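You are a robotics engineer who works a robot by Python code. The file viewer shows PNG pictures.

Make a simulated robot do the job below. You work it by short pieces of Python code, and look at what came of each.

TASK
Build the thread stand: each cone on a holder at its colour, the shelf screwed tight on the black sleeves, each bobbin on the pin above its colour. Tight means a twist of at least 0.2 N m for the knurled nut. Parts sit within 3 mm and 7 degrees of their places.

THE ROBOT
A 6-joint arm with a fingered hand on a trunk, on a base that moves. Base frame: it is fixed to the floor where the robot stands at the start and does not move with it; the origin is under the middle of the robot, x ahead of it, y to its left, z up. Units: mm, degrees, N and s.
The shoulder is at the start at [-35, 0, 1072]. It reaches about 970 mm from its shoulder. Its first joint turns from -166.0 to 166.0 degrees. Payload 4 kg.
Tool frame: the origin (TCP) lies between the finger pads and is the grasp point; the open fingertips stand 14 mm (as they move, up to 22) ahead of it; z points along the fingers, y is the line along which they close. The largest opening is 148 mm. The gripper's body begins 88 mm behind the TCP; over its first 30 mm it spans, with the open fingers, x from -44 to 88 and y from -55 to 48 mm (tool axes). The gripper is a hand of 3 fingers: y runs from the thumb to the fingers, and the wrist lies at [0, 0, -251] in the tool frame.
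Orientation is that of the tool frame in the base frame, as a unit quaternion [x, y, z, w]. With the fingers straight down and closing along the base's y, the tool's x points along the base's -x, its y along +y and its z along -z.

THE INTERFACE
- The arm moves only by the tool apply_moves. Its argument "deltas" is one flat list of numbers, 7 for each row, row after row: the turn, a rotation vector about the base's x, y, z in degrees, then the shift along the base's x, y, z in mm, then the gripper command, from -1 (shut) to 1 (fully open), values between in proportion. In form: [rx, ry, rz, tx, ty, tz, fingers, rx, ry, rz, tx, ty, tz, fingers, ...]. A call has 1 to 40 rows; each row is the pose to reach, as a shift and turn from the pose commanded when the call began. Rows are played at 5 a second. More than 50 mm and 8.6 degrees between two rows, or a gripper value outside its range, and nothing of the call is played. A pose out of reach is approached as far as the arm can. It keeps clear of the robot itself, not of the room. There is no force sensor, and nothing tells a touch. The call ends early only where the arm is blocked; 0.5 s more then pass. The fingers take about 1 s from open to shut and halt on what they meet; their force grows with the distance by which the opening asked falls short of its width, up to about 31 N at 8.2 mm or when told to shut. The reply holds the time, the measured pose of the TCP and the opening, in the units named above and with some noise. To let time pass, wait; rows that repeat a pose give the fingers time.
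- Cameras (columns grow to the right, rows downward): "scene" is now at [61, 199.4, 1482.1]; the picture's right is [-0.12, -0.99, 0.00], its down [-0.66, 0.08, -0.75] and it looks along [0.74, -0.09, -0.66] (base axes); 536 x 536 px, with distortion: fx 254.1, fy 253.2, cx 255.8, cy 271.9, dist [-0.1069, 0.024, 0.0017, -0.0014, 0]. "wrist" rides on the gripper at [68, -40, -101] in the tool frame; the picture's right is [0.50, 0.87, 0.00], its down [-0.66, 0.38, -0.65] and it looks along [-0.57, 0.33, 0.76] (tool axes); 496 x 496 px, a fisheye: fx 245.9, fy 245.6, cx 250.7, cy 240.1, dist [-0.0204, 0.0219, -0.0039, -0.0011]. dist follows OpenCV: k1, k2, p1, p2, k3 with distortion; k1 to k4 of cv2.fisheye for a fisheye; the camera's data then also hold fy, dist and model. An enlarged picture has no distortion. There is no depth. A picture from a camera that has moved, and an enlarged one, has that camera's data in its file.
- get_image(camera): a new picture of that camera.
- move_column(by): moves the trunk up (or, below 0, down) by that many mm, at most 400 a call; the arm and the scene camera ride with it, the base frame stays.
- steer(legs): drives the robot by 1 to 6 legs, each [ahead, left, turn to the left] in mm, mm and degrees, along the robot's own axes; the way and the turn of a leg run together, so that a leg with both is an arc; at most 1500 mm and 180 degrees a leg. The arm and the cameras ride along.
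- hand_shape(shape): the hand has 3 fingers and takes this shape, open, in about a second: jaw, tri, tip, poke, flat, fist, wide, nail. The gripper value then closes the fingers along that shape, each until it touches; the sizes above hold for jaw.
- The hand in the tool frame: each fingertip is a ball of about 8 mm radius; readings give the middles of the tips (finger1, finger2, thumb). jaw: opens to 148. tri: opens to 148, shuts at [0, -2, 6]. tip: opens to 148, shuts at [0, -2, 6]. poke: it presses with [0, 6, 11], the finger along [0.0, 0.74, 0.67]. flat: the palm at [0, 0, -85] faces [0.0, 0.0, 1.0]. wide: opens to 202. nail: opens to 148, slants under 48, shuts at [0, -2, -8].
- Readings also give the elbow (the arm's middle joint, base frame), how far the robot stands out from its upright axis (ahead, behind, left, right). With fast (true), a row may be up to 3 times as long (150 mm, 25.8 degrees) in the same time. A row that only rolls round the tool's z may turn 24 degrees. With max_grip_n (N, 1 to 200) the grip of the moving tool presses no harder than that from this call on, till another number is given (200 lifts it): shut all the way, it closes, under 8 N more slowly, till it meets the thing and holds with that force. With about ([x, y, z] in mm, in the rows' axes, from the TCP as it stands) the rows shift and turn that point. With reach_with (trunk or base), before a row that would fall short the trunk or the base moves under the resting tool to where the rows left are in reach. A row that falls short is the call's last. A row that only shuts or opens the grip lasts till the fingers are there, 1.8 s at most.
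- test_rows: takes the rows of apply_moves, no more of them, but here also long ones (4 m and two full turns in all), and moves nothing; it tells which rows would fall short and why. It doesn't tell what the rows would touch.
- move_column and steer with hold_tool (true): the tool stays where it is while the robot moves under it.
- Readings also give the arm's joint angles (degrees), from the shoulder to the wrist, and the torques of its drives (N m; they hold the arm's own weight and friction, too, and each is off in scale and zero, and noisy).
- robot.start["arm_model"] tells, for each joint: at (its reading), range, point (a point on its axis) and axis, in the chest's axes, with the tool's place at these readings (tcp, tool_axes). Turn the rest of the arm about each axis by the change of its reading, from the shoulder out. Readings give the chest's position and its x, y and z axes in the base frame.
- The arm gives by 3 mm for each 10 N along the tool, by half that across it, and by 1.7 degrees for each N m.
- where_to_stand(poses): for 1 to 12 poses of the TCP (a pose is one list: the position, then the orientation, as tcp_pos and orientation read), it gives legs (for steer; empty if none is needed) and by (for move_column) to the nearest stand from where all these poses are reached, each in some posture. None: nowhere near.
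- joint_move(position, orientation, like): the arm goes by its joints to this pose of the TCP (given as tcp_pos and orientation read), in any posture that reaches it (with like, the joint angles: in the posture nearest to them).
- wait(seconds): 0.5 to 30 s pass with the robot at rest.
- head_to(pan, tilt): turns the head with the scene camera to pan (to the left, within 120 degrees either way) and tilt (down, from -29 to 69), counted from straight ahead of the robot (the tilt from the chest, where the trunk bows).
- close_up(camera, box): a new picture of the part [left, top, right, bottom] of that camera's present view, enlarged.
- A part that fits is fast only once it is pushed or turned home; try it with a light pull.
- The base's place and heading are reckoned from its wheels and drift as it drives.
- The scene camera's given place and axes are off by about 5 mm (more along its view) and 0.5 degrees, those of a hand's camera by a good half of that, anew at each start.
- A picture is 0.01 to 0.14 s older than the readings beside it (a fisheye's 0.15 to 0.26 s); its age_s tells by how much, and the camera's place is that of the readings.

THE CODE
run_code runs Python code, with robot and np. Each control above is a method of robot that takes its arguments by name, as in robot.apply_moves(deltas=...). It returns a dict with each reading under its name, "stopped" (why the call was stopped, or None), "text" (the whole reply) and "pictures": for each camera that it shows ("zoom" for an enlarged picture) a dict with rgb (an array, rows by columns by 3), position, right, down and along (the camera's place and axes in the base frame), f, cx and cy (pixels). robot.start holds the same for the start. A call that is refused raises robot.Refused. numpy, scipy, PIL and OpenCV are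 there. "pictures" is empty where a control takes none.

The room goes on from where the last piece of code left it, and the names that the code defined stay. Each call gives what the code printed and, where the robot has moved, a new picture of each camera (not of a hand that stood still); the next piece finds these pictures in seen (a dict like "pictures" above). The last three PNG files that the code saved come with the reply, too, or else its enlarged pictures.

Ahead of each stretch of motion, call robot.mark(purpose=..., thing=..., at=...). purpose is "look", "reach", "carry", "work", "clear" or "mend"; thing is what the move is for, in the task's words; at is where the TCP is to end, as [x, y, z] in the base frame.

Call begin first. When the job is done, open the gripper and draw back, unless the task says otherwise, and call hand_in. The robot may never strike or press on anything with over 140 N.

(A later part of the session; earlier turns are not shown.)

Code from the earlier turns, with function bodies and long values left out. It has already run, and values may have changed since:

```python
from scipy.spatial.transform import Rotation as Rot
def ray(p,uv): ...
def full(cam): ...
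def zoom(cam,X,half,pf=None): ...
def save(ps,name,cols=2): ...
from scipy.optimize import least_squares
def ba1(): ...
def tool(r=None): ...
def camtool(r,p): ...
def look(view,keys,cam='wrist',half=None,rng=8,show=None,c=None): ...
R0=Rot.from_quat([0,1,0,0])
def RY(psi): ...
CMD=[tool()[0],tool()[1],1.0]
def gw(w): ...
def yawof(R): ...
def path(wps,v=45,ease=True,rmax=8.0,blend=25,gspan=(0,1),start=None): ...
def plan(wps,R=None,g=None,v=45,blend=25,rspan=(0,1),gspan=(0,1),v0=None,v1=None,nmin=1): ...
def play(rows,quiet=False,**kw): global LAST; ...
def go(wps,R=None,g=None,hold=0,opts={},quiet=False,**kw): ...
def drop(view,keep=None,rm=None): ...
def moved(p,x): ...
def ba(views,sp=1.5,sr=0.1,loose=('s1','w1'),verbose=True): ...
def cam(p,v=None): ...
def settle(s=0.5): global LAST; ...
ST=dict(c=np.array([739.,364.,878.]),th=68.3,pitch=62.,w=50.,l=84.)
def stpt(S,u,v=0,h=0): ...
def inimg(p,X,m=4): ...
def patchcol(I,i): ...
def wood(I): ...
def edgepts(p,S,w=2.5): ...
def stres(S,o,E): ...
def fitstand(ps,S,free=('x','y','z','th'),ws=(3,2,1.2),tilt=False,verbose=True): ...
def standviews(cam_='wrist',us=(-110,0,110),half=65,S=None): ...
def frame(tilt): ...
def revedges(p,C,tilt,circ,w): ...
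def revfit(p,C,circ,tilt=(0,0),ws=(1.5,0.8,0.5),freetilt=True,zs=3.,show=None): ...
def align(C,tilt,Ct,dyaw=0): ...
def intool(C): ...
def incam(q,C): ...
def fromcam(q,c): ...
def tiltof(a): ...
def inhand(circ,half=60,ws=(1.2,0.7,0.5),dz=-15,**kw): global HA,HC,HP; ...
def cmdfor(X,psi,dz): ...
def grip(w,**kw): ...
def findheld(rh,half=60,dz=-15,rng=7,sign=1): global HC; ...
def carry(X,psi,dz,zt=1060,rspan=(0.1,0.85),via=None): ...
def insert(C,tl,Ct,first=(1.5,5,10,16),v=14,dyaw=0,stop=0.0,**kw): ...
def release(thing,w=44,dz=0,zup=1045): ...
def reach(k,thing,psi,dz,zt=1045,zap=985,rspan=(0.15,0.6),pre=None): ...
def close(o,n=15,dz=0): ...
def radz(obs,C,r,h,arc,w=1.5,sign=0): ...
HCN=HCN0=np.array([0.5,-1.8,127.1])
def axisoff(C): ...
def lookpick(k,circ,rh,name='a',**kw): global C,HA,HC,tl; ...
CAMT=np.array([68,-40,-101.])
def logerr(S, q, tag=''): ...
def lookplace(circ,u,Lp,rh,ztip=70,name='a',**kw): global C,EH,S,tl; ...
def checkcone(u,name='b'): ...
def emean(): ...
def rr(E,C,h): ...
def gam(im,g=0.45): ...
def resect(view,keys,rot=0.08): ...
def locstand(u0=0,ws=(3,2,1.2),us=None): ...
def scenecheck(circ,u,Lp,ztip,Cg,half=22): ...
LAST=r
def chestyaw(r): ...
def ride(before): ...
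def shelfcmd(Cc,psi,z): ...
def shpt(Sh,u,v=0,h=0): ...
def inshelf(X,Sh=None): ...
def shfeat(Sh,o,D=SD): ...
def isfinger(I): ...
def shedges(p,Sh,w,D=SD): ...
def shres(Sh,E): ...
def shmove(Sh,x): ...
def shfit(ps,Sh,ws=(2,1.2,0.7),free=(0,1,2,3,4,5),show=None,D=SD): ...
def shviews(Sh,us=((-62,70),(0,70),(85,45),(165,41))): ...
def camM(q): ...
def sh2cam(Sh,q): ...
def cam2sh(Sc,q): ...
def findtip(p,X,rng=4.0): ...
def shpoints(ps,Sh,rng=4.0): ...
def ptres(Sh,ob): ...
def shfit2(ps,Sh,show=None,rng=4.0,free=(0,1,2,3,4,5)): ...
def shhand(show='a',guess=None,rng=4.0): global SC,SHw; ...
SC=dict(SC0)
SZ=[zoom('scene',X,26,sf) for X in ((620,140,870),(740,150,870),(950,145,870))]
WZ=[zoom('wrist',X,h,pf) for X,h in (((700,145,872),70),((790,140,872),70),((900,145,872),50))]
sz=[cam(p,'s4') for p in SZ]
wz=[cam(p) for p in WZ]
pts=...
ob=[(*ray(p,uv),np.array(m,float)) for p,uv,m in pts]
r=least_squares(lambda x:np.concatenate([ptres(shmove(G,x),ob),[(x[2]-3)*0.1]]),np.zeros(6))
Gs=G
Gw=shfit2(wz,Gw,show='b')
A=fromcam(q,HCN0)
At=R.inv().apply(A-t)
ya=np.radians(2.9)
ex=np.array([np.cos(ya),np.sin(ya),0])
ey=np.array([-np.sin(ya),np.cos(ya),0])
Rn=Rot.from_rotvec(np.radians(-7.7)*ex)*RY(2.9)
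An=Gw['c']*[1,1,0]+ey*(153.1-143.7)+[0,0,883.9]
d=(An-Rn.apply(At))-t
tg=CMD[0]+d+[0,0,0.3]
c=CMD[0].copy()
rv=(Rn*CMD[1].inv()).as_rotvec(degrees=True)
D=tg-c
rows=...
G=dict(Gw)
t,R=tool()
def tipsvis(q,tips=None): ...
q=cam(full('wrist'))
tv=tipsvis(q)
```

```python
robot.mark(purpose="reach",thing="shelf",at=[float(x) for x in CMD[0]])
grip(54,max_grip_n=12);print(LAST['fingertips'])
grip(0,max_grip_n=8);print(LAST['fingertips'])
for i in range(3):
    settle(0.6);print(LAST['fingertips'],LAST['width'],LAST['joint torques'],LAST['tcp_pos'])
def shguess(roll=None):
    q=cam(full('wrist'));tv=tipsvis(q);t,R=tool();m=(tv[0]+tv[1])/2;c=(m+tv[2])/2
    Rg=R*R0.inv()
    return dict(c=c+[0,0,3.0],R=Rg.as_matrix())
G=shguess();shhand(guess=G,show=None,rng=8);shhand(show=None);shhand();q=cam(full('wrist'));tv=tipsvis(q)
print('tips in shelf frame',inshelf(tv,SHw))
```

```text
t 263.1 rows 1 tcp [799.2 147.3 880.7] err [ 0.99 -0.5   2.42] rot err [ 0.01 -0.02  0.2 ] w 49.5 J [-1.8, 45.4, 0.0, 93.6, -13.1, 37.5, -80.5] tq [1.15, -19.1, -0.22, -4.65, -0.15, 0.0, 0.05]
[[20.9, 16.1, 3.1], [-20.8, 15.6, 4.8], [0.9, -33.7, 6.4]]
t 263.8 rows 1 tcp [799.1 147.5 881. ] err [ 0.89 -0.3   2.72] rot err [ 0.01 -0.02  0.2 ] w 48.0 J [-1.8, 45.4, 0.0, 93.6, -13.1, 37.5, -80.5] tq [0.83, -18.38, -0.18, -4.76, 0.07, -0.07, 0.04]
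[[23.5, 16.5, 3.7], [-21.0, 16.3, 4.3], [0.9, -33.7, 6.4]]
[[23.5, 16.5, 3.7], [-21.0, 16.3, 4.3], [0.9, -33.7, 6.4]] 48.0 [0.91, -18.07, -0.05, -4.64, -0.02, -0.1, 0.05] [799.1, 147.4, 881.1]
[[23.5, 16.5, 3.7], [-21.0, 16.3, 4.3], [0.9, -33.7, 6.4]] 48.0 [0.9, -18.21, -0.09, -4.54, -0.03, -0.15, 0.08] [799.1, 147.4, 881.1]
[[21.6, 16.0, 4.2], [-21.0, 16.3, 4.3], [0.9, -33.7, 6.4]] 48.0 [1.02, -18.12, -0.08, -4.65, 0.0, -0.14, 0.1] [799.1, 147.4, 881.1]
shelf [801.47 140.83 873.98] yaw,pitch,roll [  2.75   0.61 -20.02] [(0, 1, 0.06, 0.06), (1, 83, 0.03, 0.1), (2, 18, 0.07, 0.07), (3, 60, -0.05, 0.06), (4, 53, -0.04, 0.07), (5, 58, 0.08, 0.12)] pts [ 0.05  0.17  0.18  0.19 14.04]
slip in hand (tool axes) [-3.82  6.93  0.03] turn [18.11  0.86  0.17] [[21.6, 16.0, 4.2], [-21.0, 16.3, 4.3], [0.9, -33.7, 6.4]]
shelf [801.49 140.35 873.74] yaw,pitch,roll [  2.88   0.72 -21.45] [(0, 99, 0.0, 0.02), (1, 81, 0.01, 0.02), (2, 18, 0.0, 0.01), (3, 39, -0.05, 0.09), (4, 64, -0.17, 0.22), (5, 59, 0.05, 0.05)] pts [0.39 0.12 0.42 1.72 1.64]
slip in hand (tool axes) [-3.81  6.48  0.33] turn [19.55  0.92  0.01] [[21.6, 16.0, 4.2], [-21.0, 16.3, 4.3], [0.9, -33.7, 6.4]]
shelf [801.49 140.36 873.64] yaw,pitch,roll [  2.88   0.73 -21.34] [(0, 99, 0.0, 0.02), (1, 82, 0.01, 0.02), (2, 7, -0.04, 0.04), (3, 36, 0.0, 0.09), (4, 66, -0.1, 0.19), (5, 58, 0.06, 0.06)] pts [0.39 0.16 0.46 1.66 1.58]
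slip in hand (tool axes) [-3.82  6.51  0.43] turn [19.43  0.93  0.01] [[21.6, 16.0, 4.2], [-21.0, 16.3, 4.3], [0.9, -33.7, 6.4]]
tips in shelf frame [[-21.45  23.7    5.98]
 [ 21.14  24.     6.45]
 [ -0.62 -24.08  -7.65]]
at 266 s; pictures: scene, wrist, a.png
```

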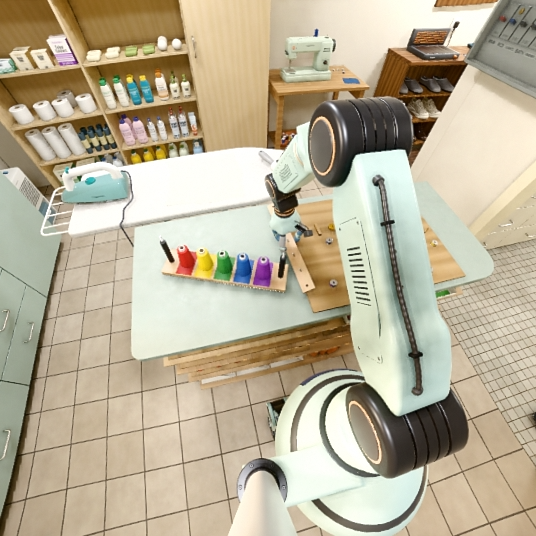

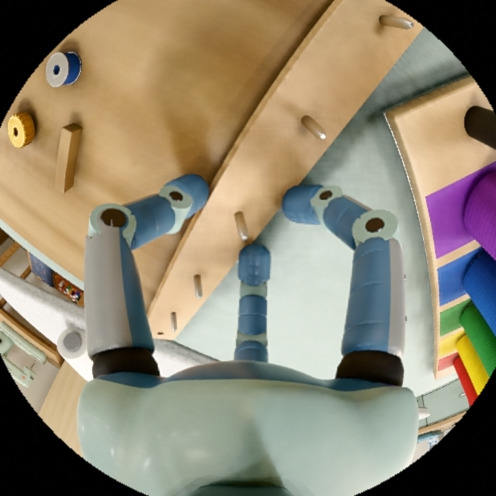

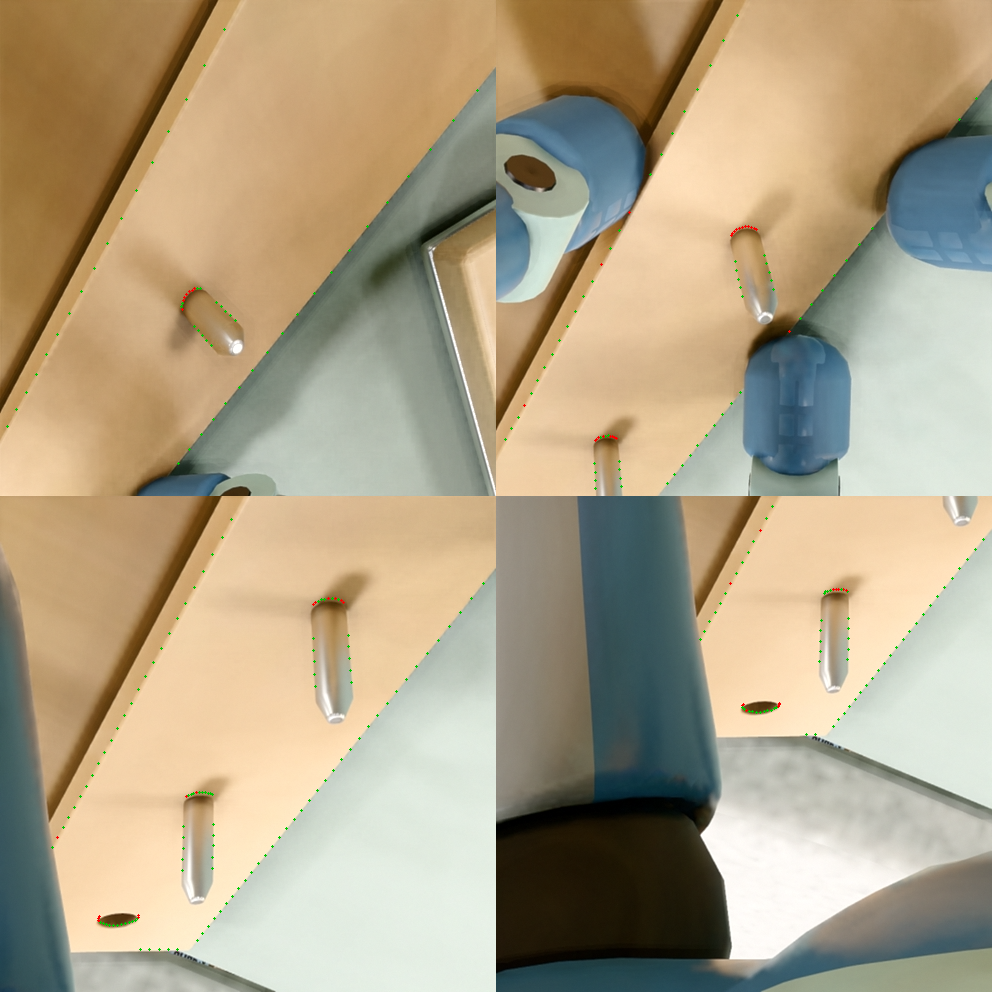

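```python
robot.mark(purpose="mend",thing="shelf",at=[float(x) for x in CMD[0]])
grip(80,max_grip_n=12);settle(0.8)
q=cam(full('wrist'));best=None
for roll in (0,-18):
    G=dict(c=np.array([801.4,139.5 if roll==0 else 141,873.0]),R=Rot.from_euler('ZYX',[2.9,0 if roll==0 else 0.6,roll],degrees=True).as_matrix())
    ps=[cam(p) for p in shviews(G)];G=shfit2(ps,G,rng=5);G=shfit2(ps,G,show='a' if roll==0 else 'b')
    print(inshelf(tipsvis(q),G))
    if roll==0: G0=G
    else: G1_=G
```

```text
t 266.6 rows 1 tcp [798.9 147.9 880.3] err [0.69 0.1  2.02] rot err [-0.1  -0.15  0.1 ] w 81.0 J [-1.8, 45.6, 0.0, 93.6, -13.2, 37.3, -80.3] tq [0.59, -21.61, -0.08, -5.32, -0.12, -0.04, 0.09]
shelf [801.92 136.38 874.7 ] yaw,pitch,roll [ 2.91  0.06 -0.11] [(0, 105, 0.01, 0.03), (1, 87, 0.06, 0.06), (2, 24, 0.02, 0.03), (3, 60, -0.07, 0.07), (4, 66, -0.0, 0.03), (5, 57, 0.06, 0.06)] pts [0.16 0.23 0.25 0.42 0.09 0.51 0.06]
shelf [801.92 136.38 874.71] yaw,pitch,roll [ 2.91  0.06 -0.12] [(0, 105, 0.01, 0.03), (1, 87, 0.06, 0.06), (2, 24, 0.0, 0.03), (3, 60, -0.06, 0.07), (4, 66, -0.01, 0.03), (5, 57, 0.06, 0.06)] pts [0.17 0.2  0.2  0.42 0.09 0.52 0.05]
[[-40.86  36.96  -7.91]
 [ 42.94  35.32  -7.28]
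 [  1.21 -36.47   2.46]]
shelf [801.65 139.37 874.47] yaw,pitch,roll [  1.87  -0.18 -14.08] [(0, 40, 0.12, 0.22), (1, 39, -0.01, 0.22), (2, 8, -0.13, 0.13), (3, 48, -0.02, 0.16), (4, 41, -0.06, 0.17), (5, 45, 0.02, 0.36)] pts [0.48 0.48]
shelf [801.91 136.37 874.73] yaw,pitch,roll [ 2.9   0.06 -0.13] [(0, 112, 0.01, 0.04), (1, 80, 0.03, 0.04), (2, 25, -0.01, 0.04), (3, 60, -0.04, 0.06), (4, 66, -0.01, 0.04), (5, 59, 0.07, 0.07)] pts [0.97 0.06 0.12]
[[-40.86  36.97  -7.93]
 [ 42.94  35.33  -7.3 ]
 [  1.23 -36.46   2.42]]
at 267 s; pictures: scene, wrist, a.png, b.png
```

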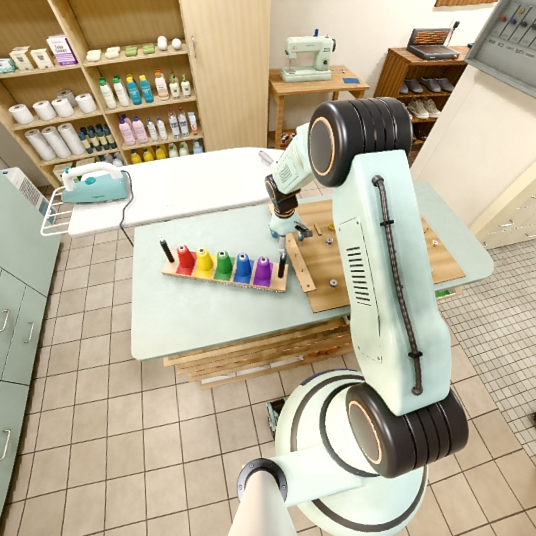

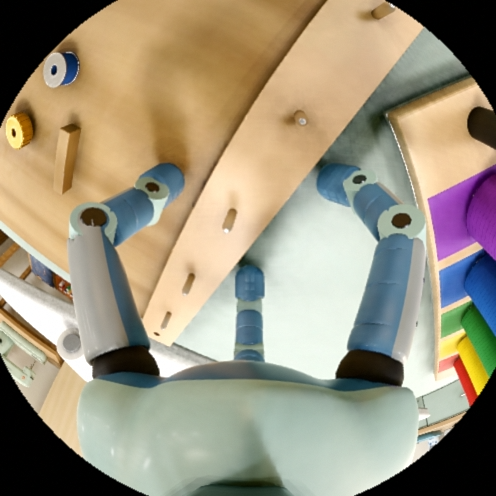

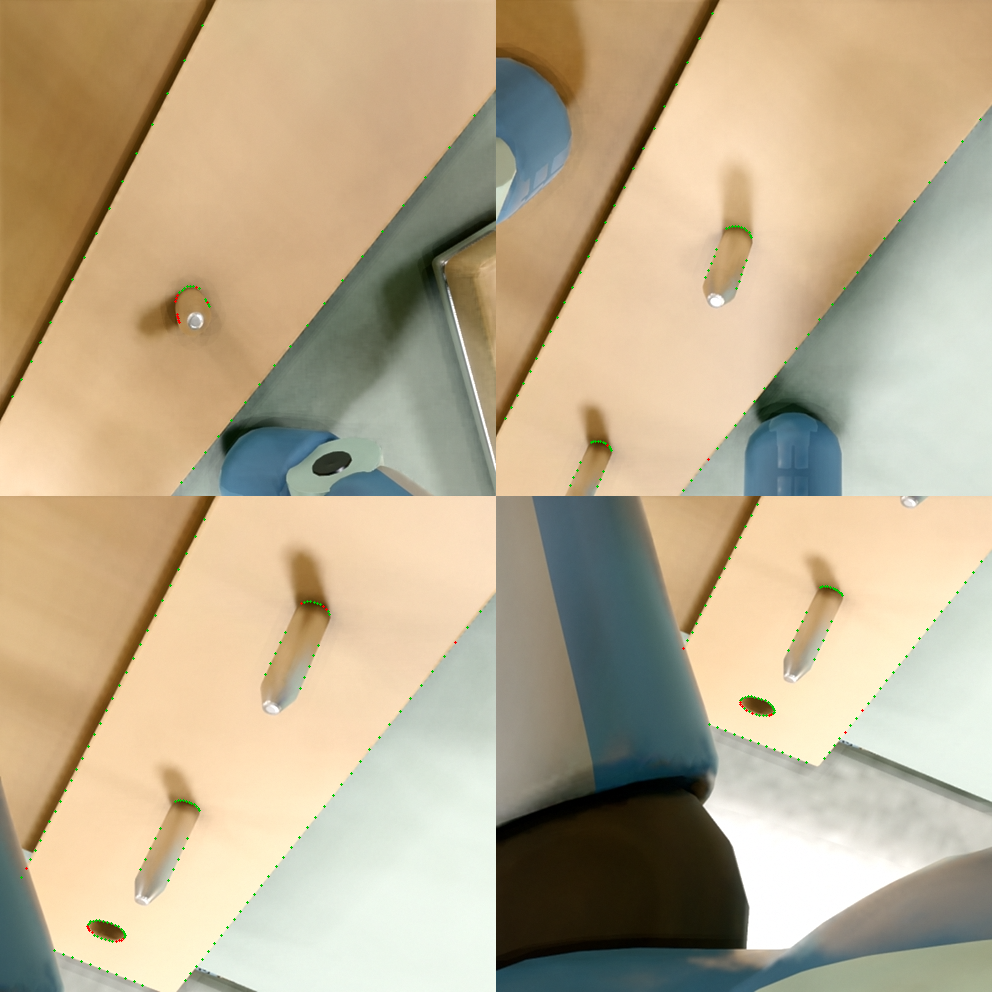

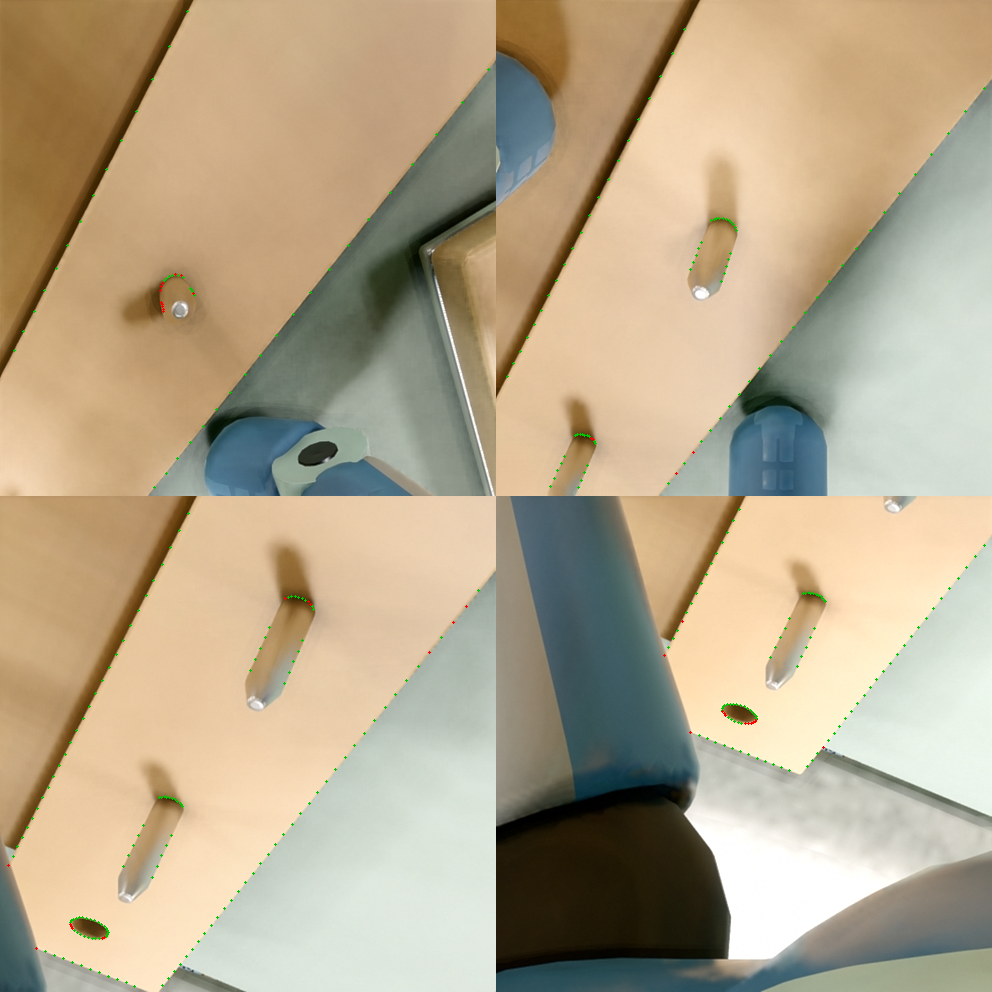

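```python
SHw=G0
Rc=Rot.from_rotvec(np.radians(0.9)*ex);Pt=CMD[0]+CMD[1].apply([0,-35,6])
go([Pt+Rc.apply(CMD[0]-Pt)+ey*-3.4+[-0.5,0,-0.9]],Rc*CMD[1]);settle()
shhand(guess=dict(G0),show=None);q=cam(full('wrist'))
print('open',inshelf(tipsvis(q),SHw),'at contact',inshelf(tipsvis(q,[[30.3,17.5,5.8],[-30.3,17.5,5.8],[0,-35,6]]),SHw),LAST['joint torques'])
```

```text
t 268.1 rows 1 tcp [798.1 143.4 878.2] err [ 0.22 -0.98  0.26] rot err [-0.08 -0.05  0.2 ] w 80.9 J [-1.0, 45.6, 0.0, 93.6, -11.7, 37.1, -82.4] tq [0.73, -21.5, -0.14, -5.39, -0.1, -0.01, 0.11]
shelf [802.06 135.31 872.91] yaw,pitch,roll [ 2.93  0.13 -0.21] [(0, 99, 0.0, 0.03), (1, 90, 0.05, 0.06), (2, 28, 0.01, 0.04), (3, 60, -0.06, 0.06), (4, 66, -0.02, 0.06), (5, 59, 0.06, 0.06)] pts [0.12 0.18 0.31 0.56 0.06 0.56 0.1 ]
slip in hand (tool axes) [-3.68  6.32 -2.1 ] turn [-0.93  0.31  0.13] [[41.5, 25.4, 5.9], [-42.2, 24.4, 6.4], [-0.5, -48.8, 5.6]]
open [[-41.21  33.26  -7.88]
 [ 42.49  32.47  -8.01]
 [  0.98 -40.25   1.31]] at contact [[-29.99  25.46  -6.82]
 [ 30.61  25.65  -6.63]
 [  0.45 -26.6   -0.72]] [0.68, -20.86, -0.15, -5.78, -0.12, 0.07, 0.09]
at 269 s; pictures: scene, wrist, 1221_zoom.png, 1222_zoom.png, 1223_zoom.png
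```

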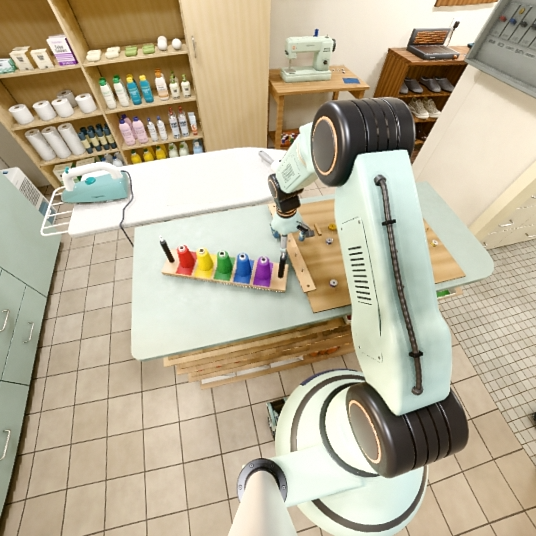

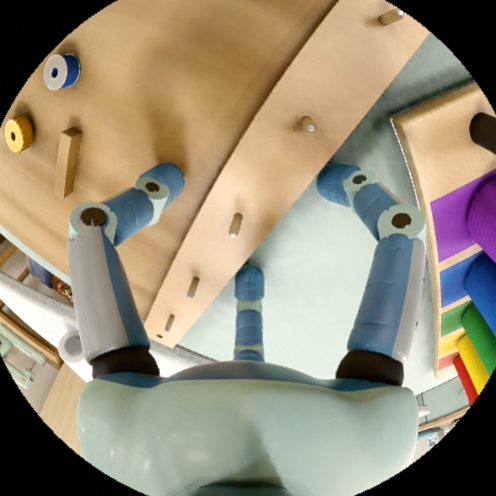

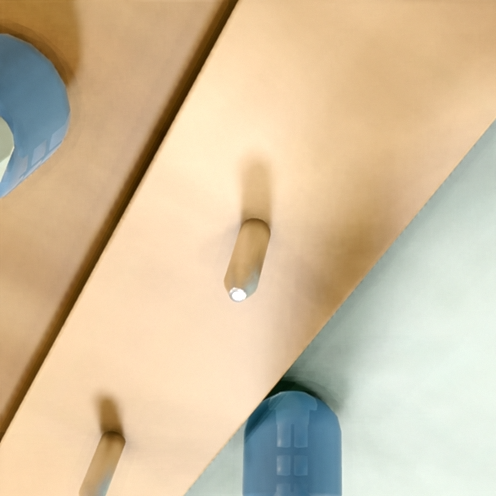

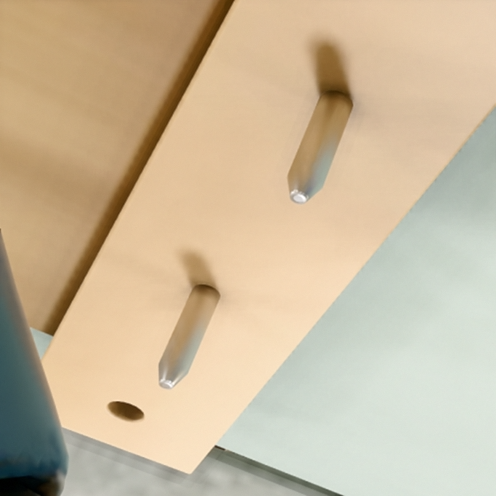

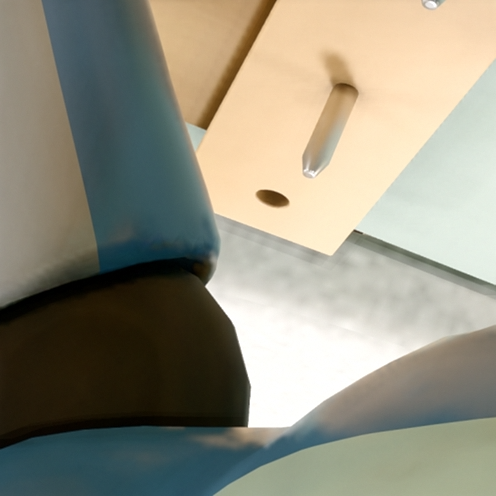

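```python
robot.mark(purpose="reach",thing="shelf",at=[float(x) for x in CMD[0]])
grip(54,max_grip_n=12);print(LAST['fingertips'])
grip(0,max_grip_n=8);print(LAST['fingertips'])
for i in range(3):
    settle(0.5);print(LAST['fingertips'],LAST['width'],LAST['joint torques'],LAST['tcp_pos'])
shhand(show=None,rng=7);shhand();q=cam(full('wrist'))
print('tips in shelf frame',inshelf(tipsvis(q),SHw))
```

```text
t 269.9 rows 1 tcp [798.7 143.3 879.4] err [ 0.82 -1.08  1.46] rot err [-0.31 -0.05  0.2 ] w 49.8 J [-1.1, 45.5, 0.0, 93.6, -11.9, 37.2, -82.2] tq [1.14, -20.27, -0.09, -4.83, 0.07, 0.04, 0.0]
[[21.0, 17.6, 3.4], [-20.5, 16.6, 3.5], [-0.3, -35.1, 6.4]]
t 270.6 rows 1 tcp [798.6 143.1 879.3] err [ 0.72 -1.28  1.36] rot err [-0.31 -0.05  0.2 ] w 48.8 J [-1.1, 45.5, 0.0, 93.6, -11.9, 37.2, -82.1] tq [0.28, -20.09, -0.05, -5.06, -0.03, 0.07, 0.11]
[[21.7, 16.5, 3.8], [-22.5, 16.2, 3.8], [-0.3, -35.1, 6.4]]
[[21.8, 16.3, 4.0], [-22.5, 16.2, 3.8], [-0.3, -35.1, 6.4]] 48.3 [0.68, -19.82, -0.31, -4.8, 0.03, 0.02, 0.08] [798.6, 143.1, 879.3]
[[21.8, 16.3, 4.0], [-22.5, 16.2, 3.8], [-0.3, -35.1, 6.4]] 48.3 [0.88, -19.75, 0.0, -4.94, 0.0, 0.03, 0.04] [798.6, 143.1, 879.3]
[[21.8, 16.3, 4.0], [-22.5, 16.2, 3.8], [-0.3, -35.1, 6.4]] 48.3 [0.83, -19.59, -0.19, -4.86, 0.01, 0.06, 0.04] [798.6, 143.1, 879.3]
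shelf [802.15 133.64 872.17] yaw,pitch,roll [ 3.05  0.04 -0.11] [(0, 93, -0.0, 0.03), (1, 72, 0.05, 0.05), (2, 22, 0.01, 0.02), (3, 60, -0.06, 0.06), (4, 66, -0.02, 0.04), (5, 59, 0.05, 0.06)] pts [0.22 0.22 0.37 0.47 0.06 0.42 0.12]
slip in hand (tool axes) [-3.78  4.14 -1.02] turn [-1.13  0.29  0.01] [[21.8, 16.3, 4.0], [-22.5, 16.2, 3.8], [-0.3, -35.1, 6.4]]
shelf [802.18 133.62 872.15] yaw,pitch,roll [ 3.04  0.04 -0.15] [(0, 90, 0.02, 0.03), (1, 80, 0.04, 0.04), (2, 22, 0.0, 0.03), (3, 60, -0.04, 0.06), (4, 66, -0.01, 0.05), (5, 57, 0.05, 0.05)] pts [0.21 0.22 0.32 0.48 0.08 0.4  0.07]
slip in hand (tool axes) [-3.81  4.13 -0.99] turn [-1.1   0.29  0.02] [[21.8, 16.3, 4.0], [-22.5, 16.2, 3.8], [-0.3, -35.1, 6.4]]
tips in shelf frame [[-21.63  26.79  -4.06]
 [ 22.67  26.86  -3.79]
 [  0.62 -24.45  -0.18]]
at 272 s; pictures: scene, wrist, a.png
```

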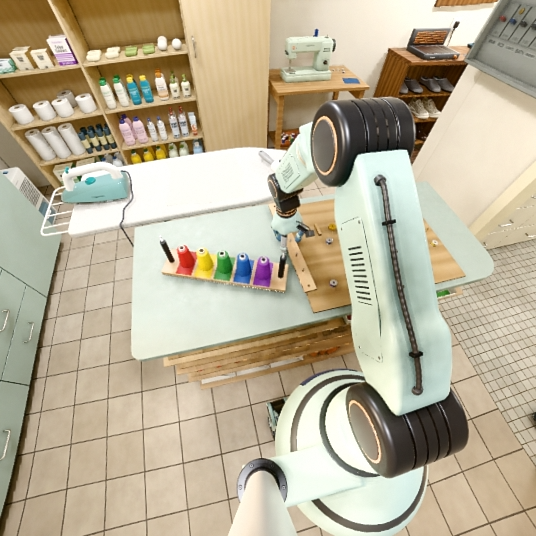

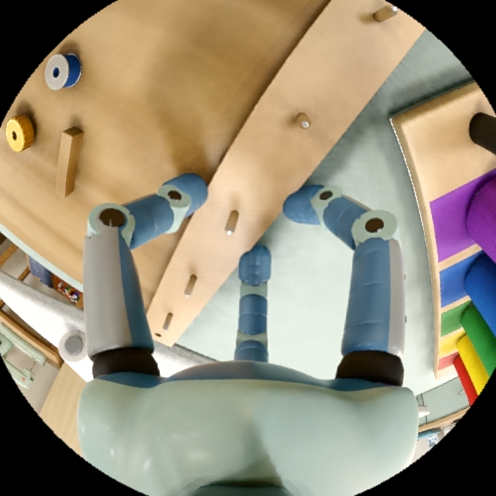

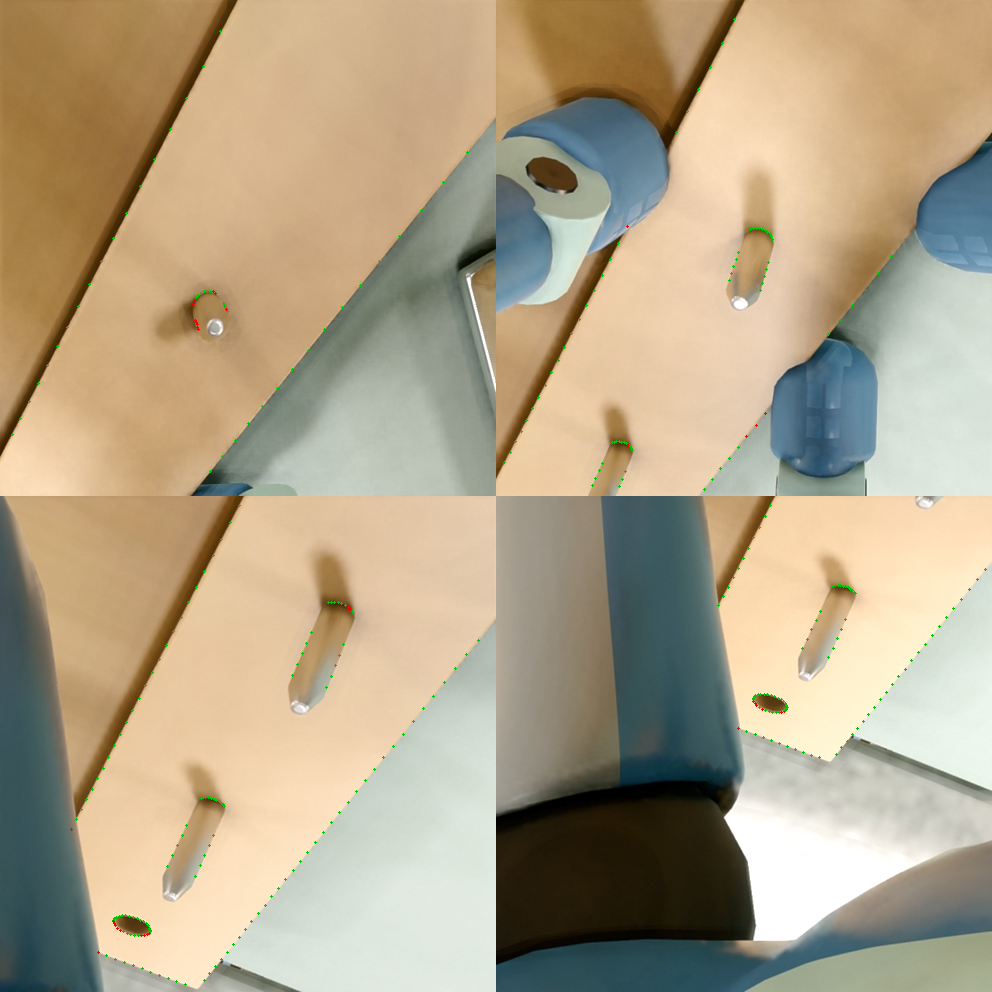

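```python
SC0=dict(SC)
robot.mark(purpose="carry",thing="shelf",at=cmdfor(stpt(ST,0,0,108),68.3,6).tolist())
play([[0,0,0,0,0,z,-1] for z in (2.5,6,10.5,15)]);settle()
shhand(show=None,rng=6);shhand(show=None)
settle(1.5);shhand();q=cam(full('wrist'));print('tips in shelf frame',inshelf(tipsvis(q),SHw))
save([zoom('scene',shpt(SHw,u),24) for u in (-160,160)],'b')
```

```text
t 273.4 rows 4 tcp [798.1 143.7 893. ] err [ 0.22 -0.68  0.06] rot err [-0.08 -0.05  0.2 ] w 42.0 J [-1.1, 43.9, 0.0, 94.0, -11.4, 38.4, -82.7] tq [0.69, -21.25, -0.01, -6.19, -0.05, 0.02, 0.02]
shelf [801.82 131.13 883.32] yaw,pitch,roll [ 2.76 -0.19  8.71] [(0, 97, 0.02, 0.03), (1, 57, 0.02, 0.03), (2, 16, -0.02, 0.02), (3, 50, -0.06, 0.06), (4, 66, -0.02, 0.05), (5, 60, 0.07, 0.07)] pts [0.32 0.62 0.96]
slip in hand (tool axes) [ 0.07 -3.02  3.42] turn [-8.68 -0.27  0.28] [[18.2, 12.8, 2.9], [-17.9, 13.1, 3.4], [-0.2, -30.7, 6.2]]
shelf [801.79 131.14 883.33] yaw,pitch,roll [ 2.76 -0.21  8.57] [(0, 87, 0.02, 0.05), (1, 71, 0.0, 0.03), (2, 12, -0.03, 0.04), (3, 50, -0.04, 0.06), (4, 66, -0.01, 0.06), (5, 56, 0.07, 0.07)] pts [0.48 0.57 0.74 0.65 0.61]
slip in hand (tool axes) [ 0.11 -3.01  3.41] turn [-8.53 -0.29  0.27] [[18.2, 12.8, 2.9], [-17.9, 13.1, 3.4], [-0.2, -30.7, 6.2]]
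shelf [801.78 131.13 883.34] yaw,pitch,roll [ 2.79 -0.2   8.65] [(0, 87, 0.02, 0.06), (1, 71, 0.01, 0.03), (2, 12, -0.02, 0.03), (3, 51, -0.03, 0.05), (4, 66, -0.01, 0.05), (5, 56, 0.07, 0.07)] pts [0.57 0.56 0.72 0.7  0.64]
slip in hand (tool axes) [ 0.11 -3.02  3.4 ] turn [-8.61 -0.28  0.25] [[18.2, 12.8, 2.9], [-17.9, 13.1, 3.4], [-0.2, -30.7, 6.2]]
tips in shelf frame [[-18.    26.62  -3.46]
 [ 18.1   26.95  -4.15]
 [  0.65 -16.09   4.94]]
at 275 s; pictures: scene, wrist, a.png, b.png
```

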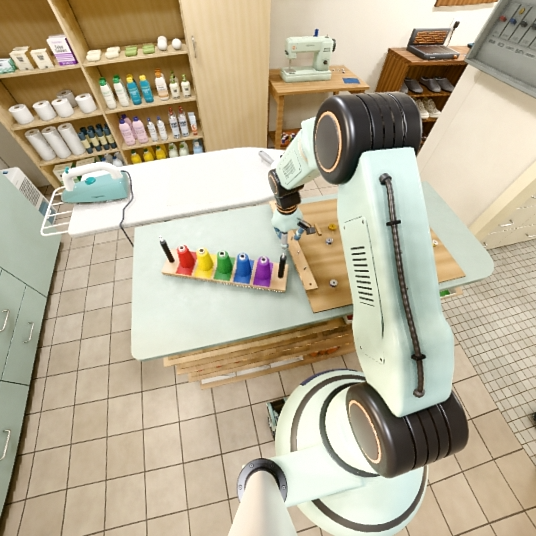

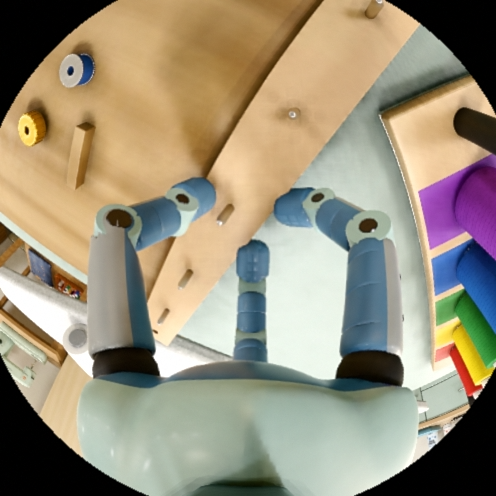

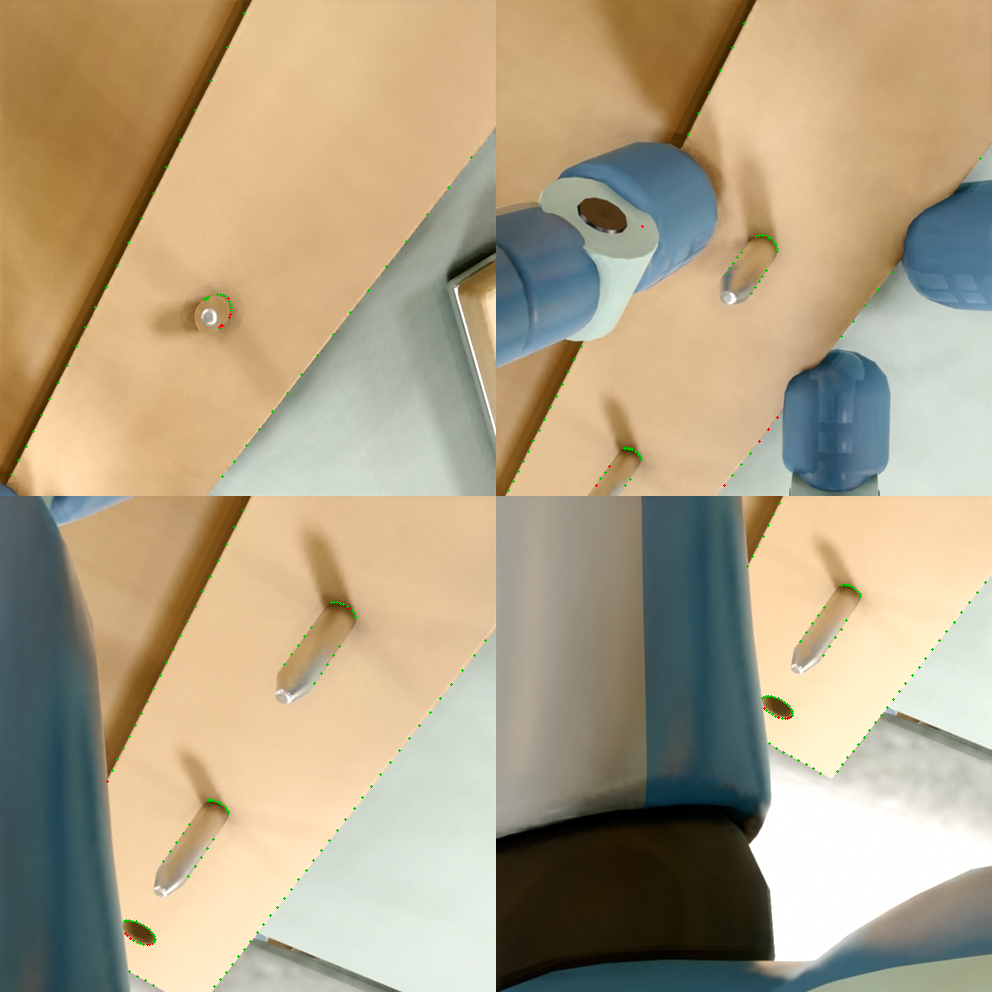

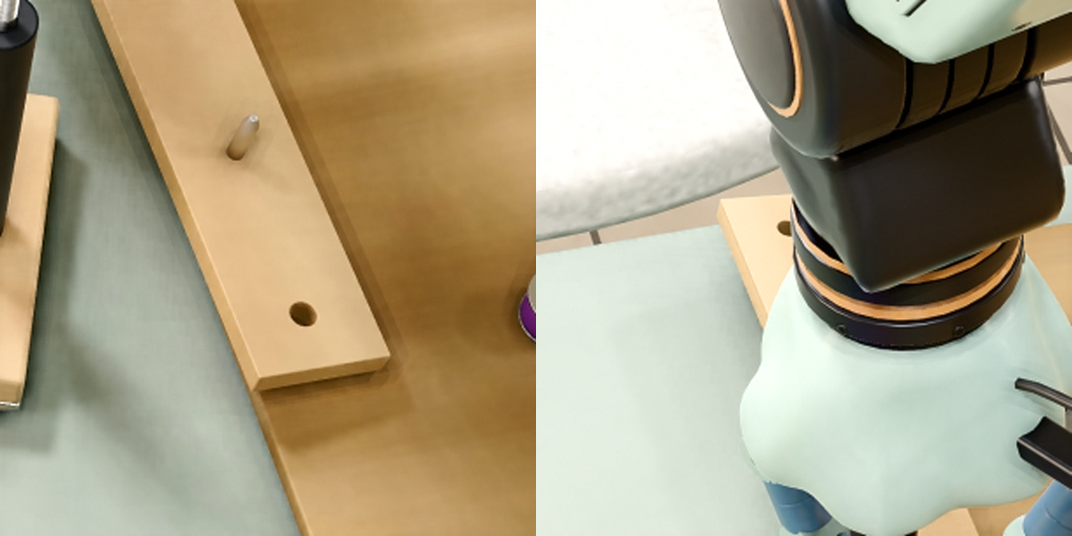

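```python
def shalign(Sh,ct,Rt):
    t,R=tool();Rc=Rot.from_matrix(Rt@Sh['R'].T)
    return CMD[0]+(np.array(ct)+Rc.apply(t-Sh['c'])-t),Rc*CMD[1]
def smooth(pt,R,n,lift=0,lead=0.0):
    rv=(R*CMD[1].inv()).as_rotvec(degrees=True);D=pt-CMD[0];rows=[]
    for i in range(1,n+1):
        s=i/n;f=0.5*s+0.5*(3*s*s-2*s**3)
        fr=min(1,f+lead*np.sin(np.pi*f));fz=f**3
        rows.append([*(rv*fr),D[0]*f,D[1]*f,D[2]*fz+lift*np.sin(np.pi*f),CMD[2]])
    return np.array(rows)
Rt=Rot.from_euler('ZYX',[58,1.2,3.6],degrees=True).as_matrix()
pt,R=shalign(SHw,[840,241,877.5],Rt)
robot.mark(purpose="mend",thing="shelf",at=[float(x) for x in pt])
rows=smooth(pt,R,11,lead=0.04);print(np.abs(np.diff(np.linalg.norm(rows[:,:3],axis=1))).max())
print(robot.test_rows(deltas=[float(x) for x in rows.ravel()])['text'])
play(rows);settle()
shhand(show=None,rng=6);shhand();q=cam(full('wrist'));print('tips in shelf frame',inshelf(tipsvis(q),SHw))
save([zoom('scene',shpt(SHw,u),30) for u in (-140,140)],'b')
```

```text
6.436146817709123
every row is in reach
fingertips at the last pose, as now bent (base frame): [[807.0, 237.0, 882.0], [826.0, 268.0, 881.0], [853.0, 230.0, 887.0]]
t 278.0 rows 11 tcp [827.6 246.2 887.5] err [ 0.88 -0.18  1.49] rot err [-0.23  0.19  0.12] w 41.8 J [-12.1, 45.5, 0.0, 92.9, -19.7, 31.8, -119.7] tq [0.29, -22.24, -0.04, -6.19, -0.06, -0.19, -0.01]
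shelf [841.08 240.96 879.18] yaw,pitch,roll [57.89  1.2   4.09] [(0, 86, -0.0, 0.05), (1, 70, -0.01, 0.02), (2, 12, 0.01, 0.09), (3, 48, -0.04, 0.05), (4, 66, -0.01, 0.05), (5, 55, 0.08, 0.08)] pts [0.37 0.05 0.17 0.2  0.25]
slip in hand (tool axes) [ 0.02 -2.94  3.54] turn [-8.93 -0.38  0.27] [[18.2, 12.8, 2.9], [-17.9, 13.1, 3.4], [-0.2, -30.7, 6.2]]
shelf [841.07 240.95 879.19] yaw,pitch,roll [57.89  1.2   4.05] [(0, 86, -0.01, 0.04), (1, 70, -0.01, 0.02), (2, 12, -0.1, 0.14), (3, 49, -0.06, 0.06), (4, 66, -0.01, 0.05), (5, 55, 0.07, 0.07)] pts [0.36 0.06 0.18 0.2  0.2 ]
slip in hand (tool axes) [ 0.04 -2.94  3.53] turn [-8.89 -0.38  0.27] [[18.2, 12.8, 2.9], [-17.9, 13.1, 3.4], [-0.2, -30.7, 6.2]]
tips in shelf frame [[-18.07  26.59  -3.41]
 [ 18.03  26.83  -4.23]
 [  0.5  -16.1    5.21]]
at 278 s; pictures: scene, wrist, a.png, b.png
```

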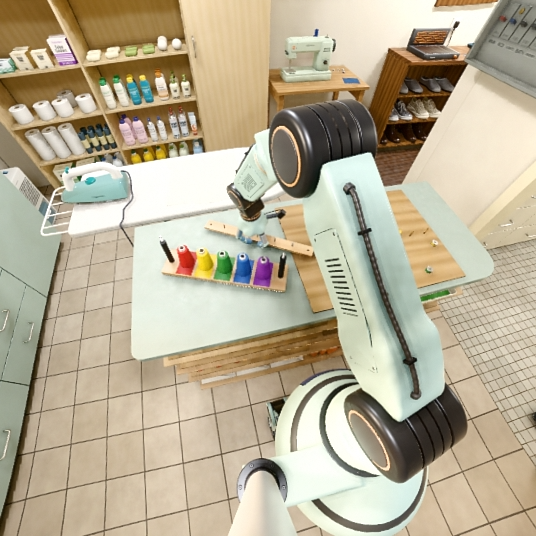

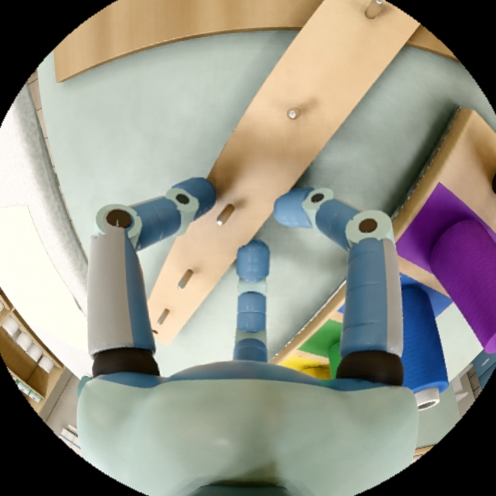

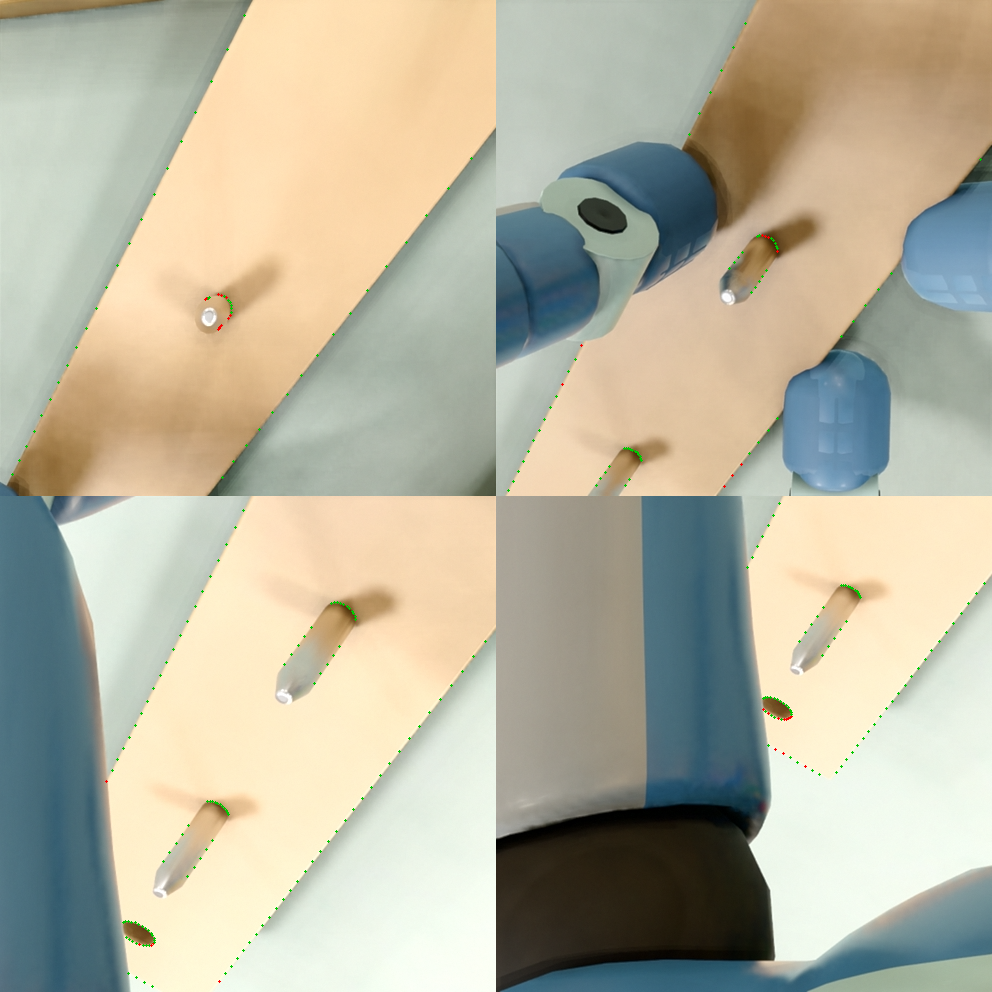

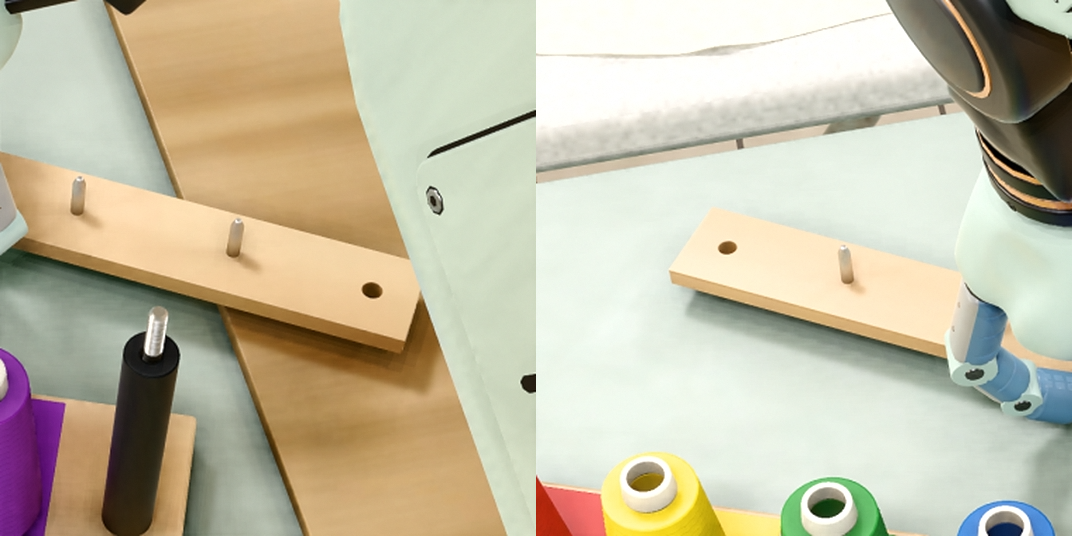

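```python
import inspect
print(CMD[0],CMD[1].as_quat(),CMD[2]);print({k:v for k,v in LAST.items() if k not in('pictures','text')})
ps=full('scene');pw=full('wrist')
save([ps,pw],'now')
```

```text
[826.72 246.38 886.01] [-0.48  0.87 -0.1   0.04] -1.0
{'stopped': None, 'time': 278.5, 'tcp_pos': [827.6, 246.2, 887.6], 'orientation': [-0.484, 0.869, -0.097, 0.038], 'width': 41.8, 'shape': 'jaw', 'fingertips': [[18.2, 12.8, 2.9], [-17.9, 13.1, 3.4], [-0.2, -30.7, 6.2]], 'joint angles': [-12.1, 45.4, 0.0, 93.0, -19.7, 31.8, -119.7], 'joint torques': [0.6, -21.97, -0.08, -6.01, -0.13, -0.12, 0.08], 'elbow': [551.9, 226.6, 1383.0], 'trunk travel left (down, up)': [-316.0, 1.0], 'robot x, y, heading': [259.5, 165.5, 0.4], 'stands out': [629.0, 260.0, 346.0, 260.0], 'chest position': [220.5, 160.6, 1169.1], 'chest axes': [[0.9975, 0.006, -0.07], [-0.0061, 1.0, 0.0], [0.07, 0.0004, 0.9975]], 'head pan, tilt': [-12.0, 58.1]}
at 278 s; pictures: now.png
```

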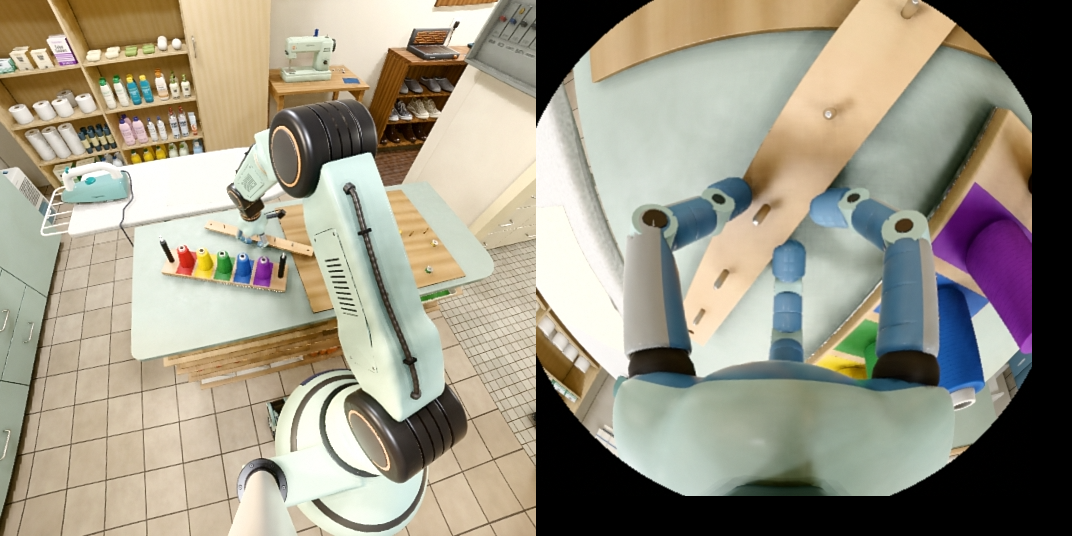

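```python
q=cam(full('wrist'));T=tipsvis(q);print(inshelf(T,SHw))
pf=full('wrist')
z=[zoom('wrist',x,42,pf) for x in T]+[zoom('scene',SHw['c'],42)]
save(z,'tips')
print(HCN0,CAMT,SHw,ST)
print(robot.start['arm_model'])
```

```text
[[-18.07  26.59  -3.41]
 [ 18.03  26.83  -4.23]
 [  0.5  -16.1    5.21]]
[  0.5  -1.8 127.1] [  68.  -40. -101.] {'c': array([841.07, 240.95, 879.19]), 'R': array([[ 0.53, -0.84,  0.07],
       [ 0.85,  0.53, -0.02],
       [-0.02,  0.07,  1.  ]])} {'c': array([739.6, 365.6, 876.4]), 'th': 68.35, 'pitch': 62.0, 'w': 52.0, 'l': 90.0}
{'at': [51.46, 3.4, 0.0, 100.19, 8.04, 70.49, -143.73], 'range': [[-164.0, 164.0], [-84.0, 118.0], [0.0, 0.0], [2.0, 147.0], [-164.0, 164.0], [-115.0, 115.0], [-172.0, 172.0]], 'point': [[30.0, 0.0, -167.5], [30.0, 0.0, 0.0], [34.2, -5.2, 112.1], [67.5, -47.1, 371.5], [140.0, -138.1, 382.5], [282.4, -316.8, 327.2], [294.2, -316.8, 258.2]], 'axis': [[0.0, 0.0, -1.0], [0.7822, 0.6231, 0.0], [0.0, 0.0, 0.0], [0.7822, 0.6231, 0.0], [0.6056, -0.7603, -0.235], [0.795, 0.5912, 0.136], [0.1688, -0.0003, -0.9856]], 'slides': [False, False, False, False, False, False, False], 'tcp': [324.7, -316.9, 80.2], 'tool_axes': [[-0.9856, 0.0005, -0.1688], [0.0005, 1.0, -0.0002], [0.1688, -0.0003, -0.9856]]}
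at 278 s; pictures: tips.png
```

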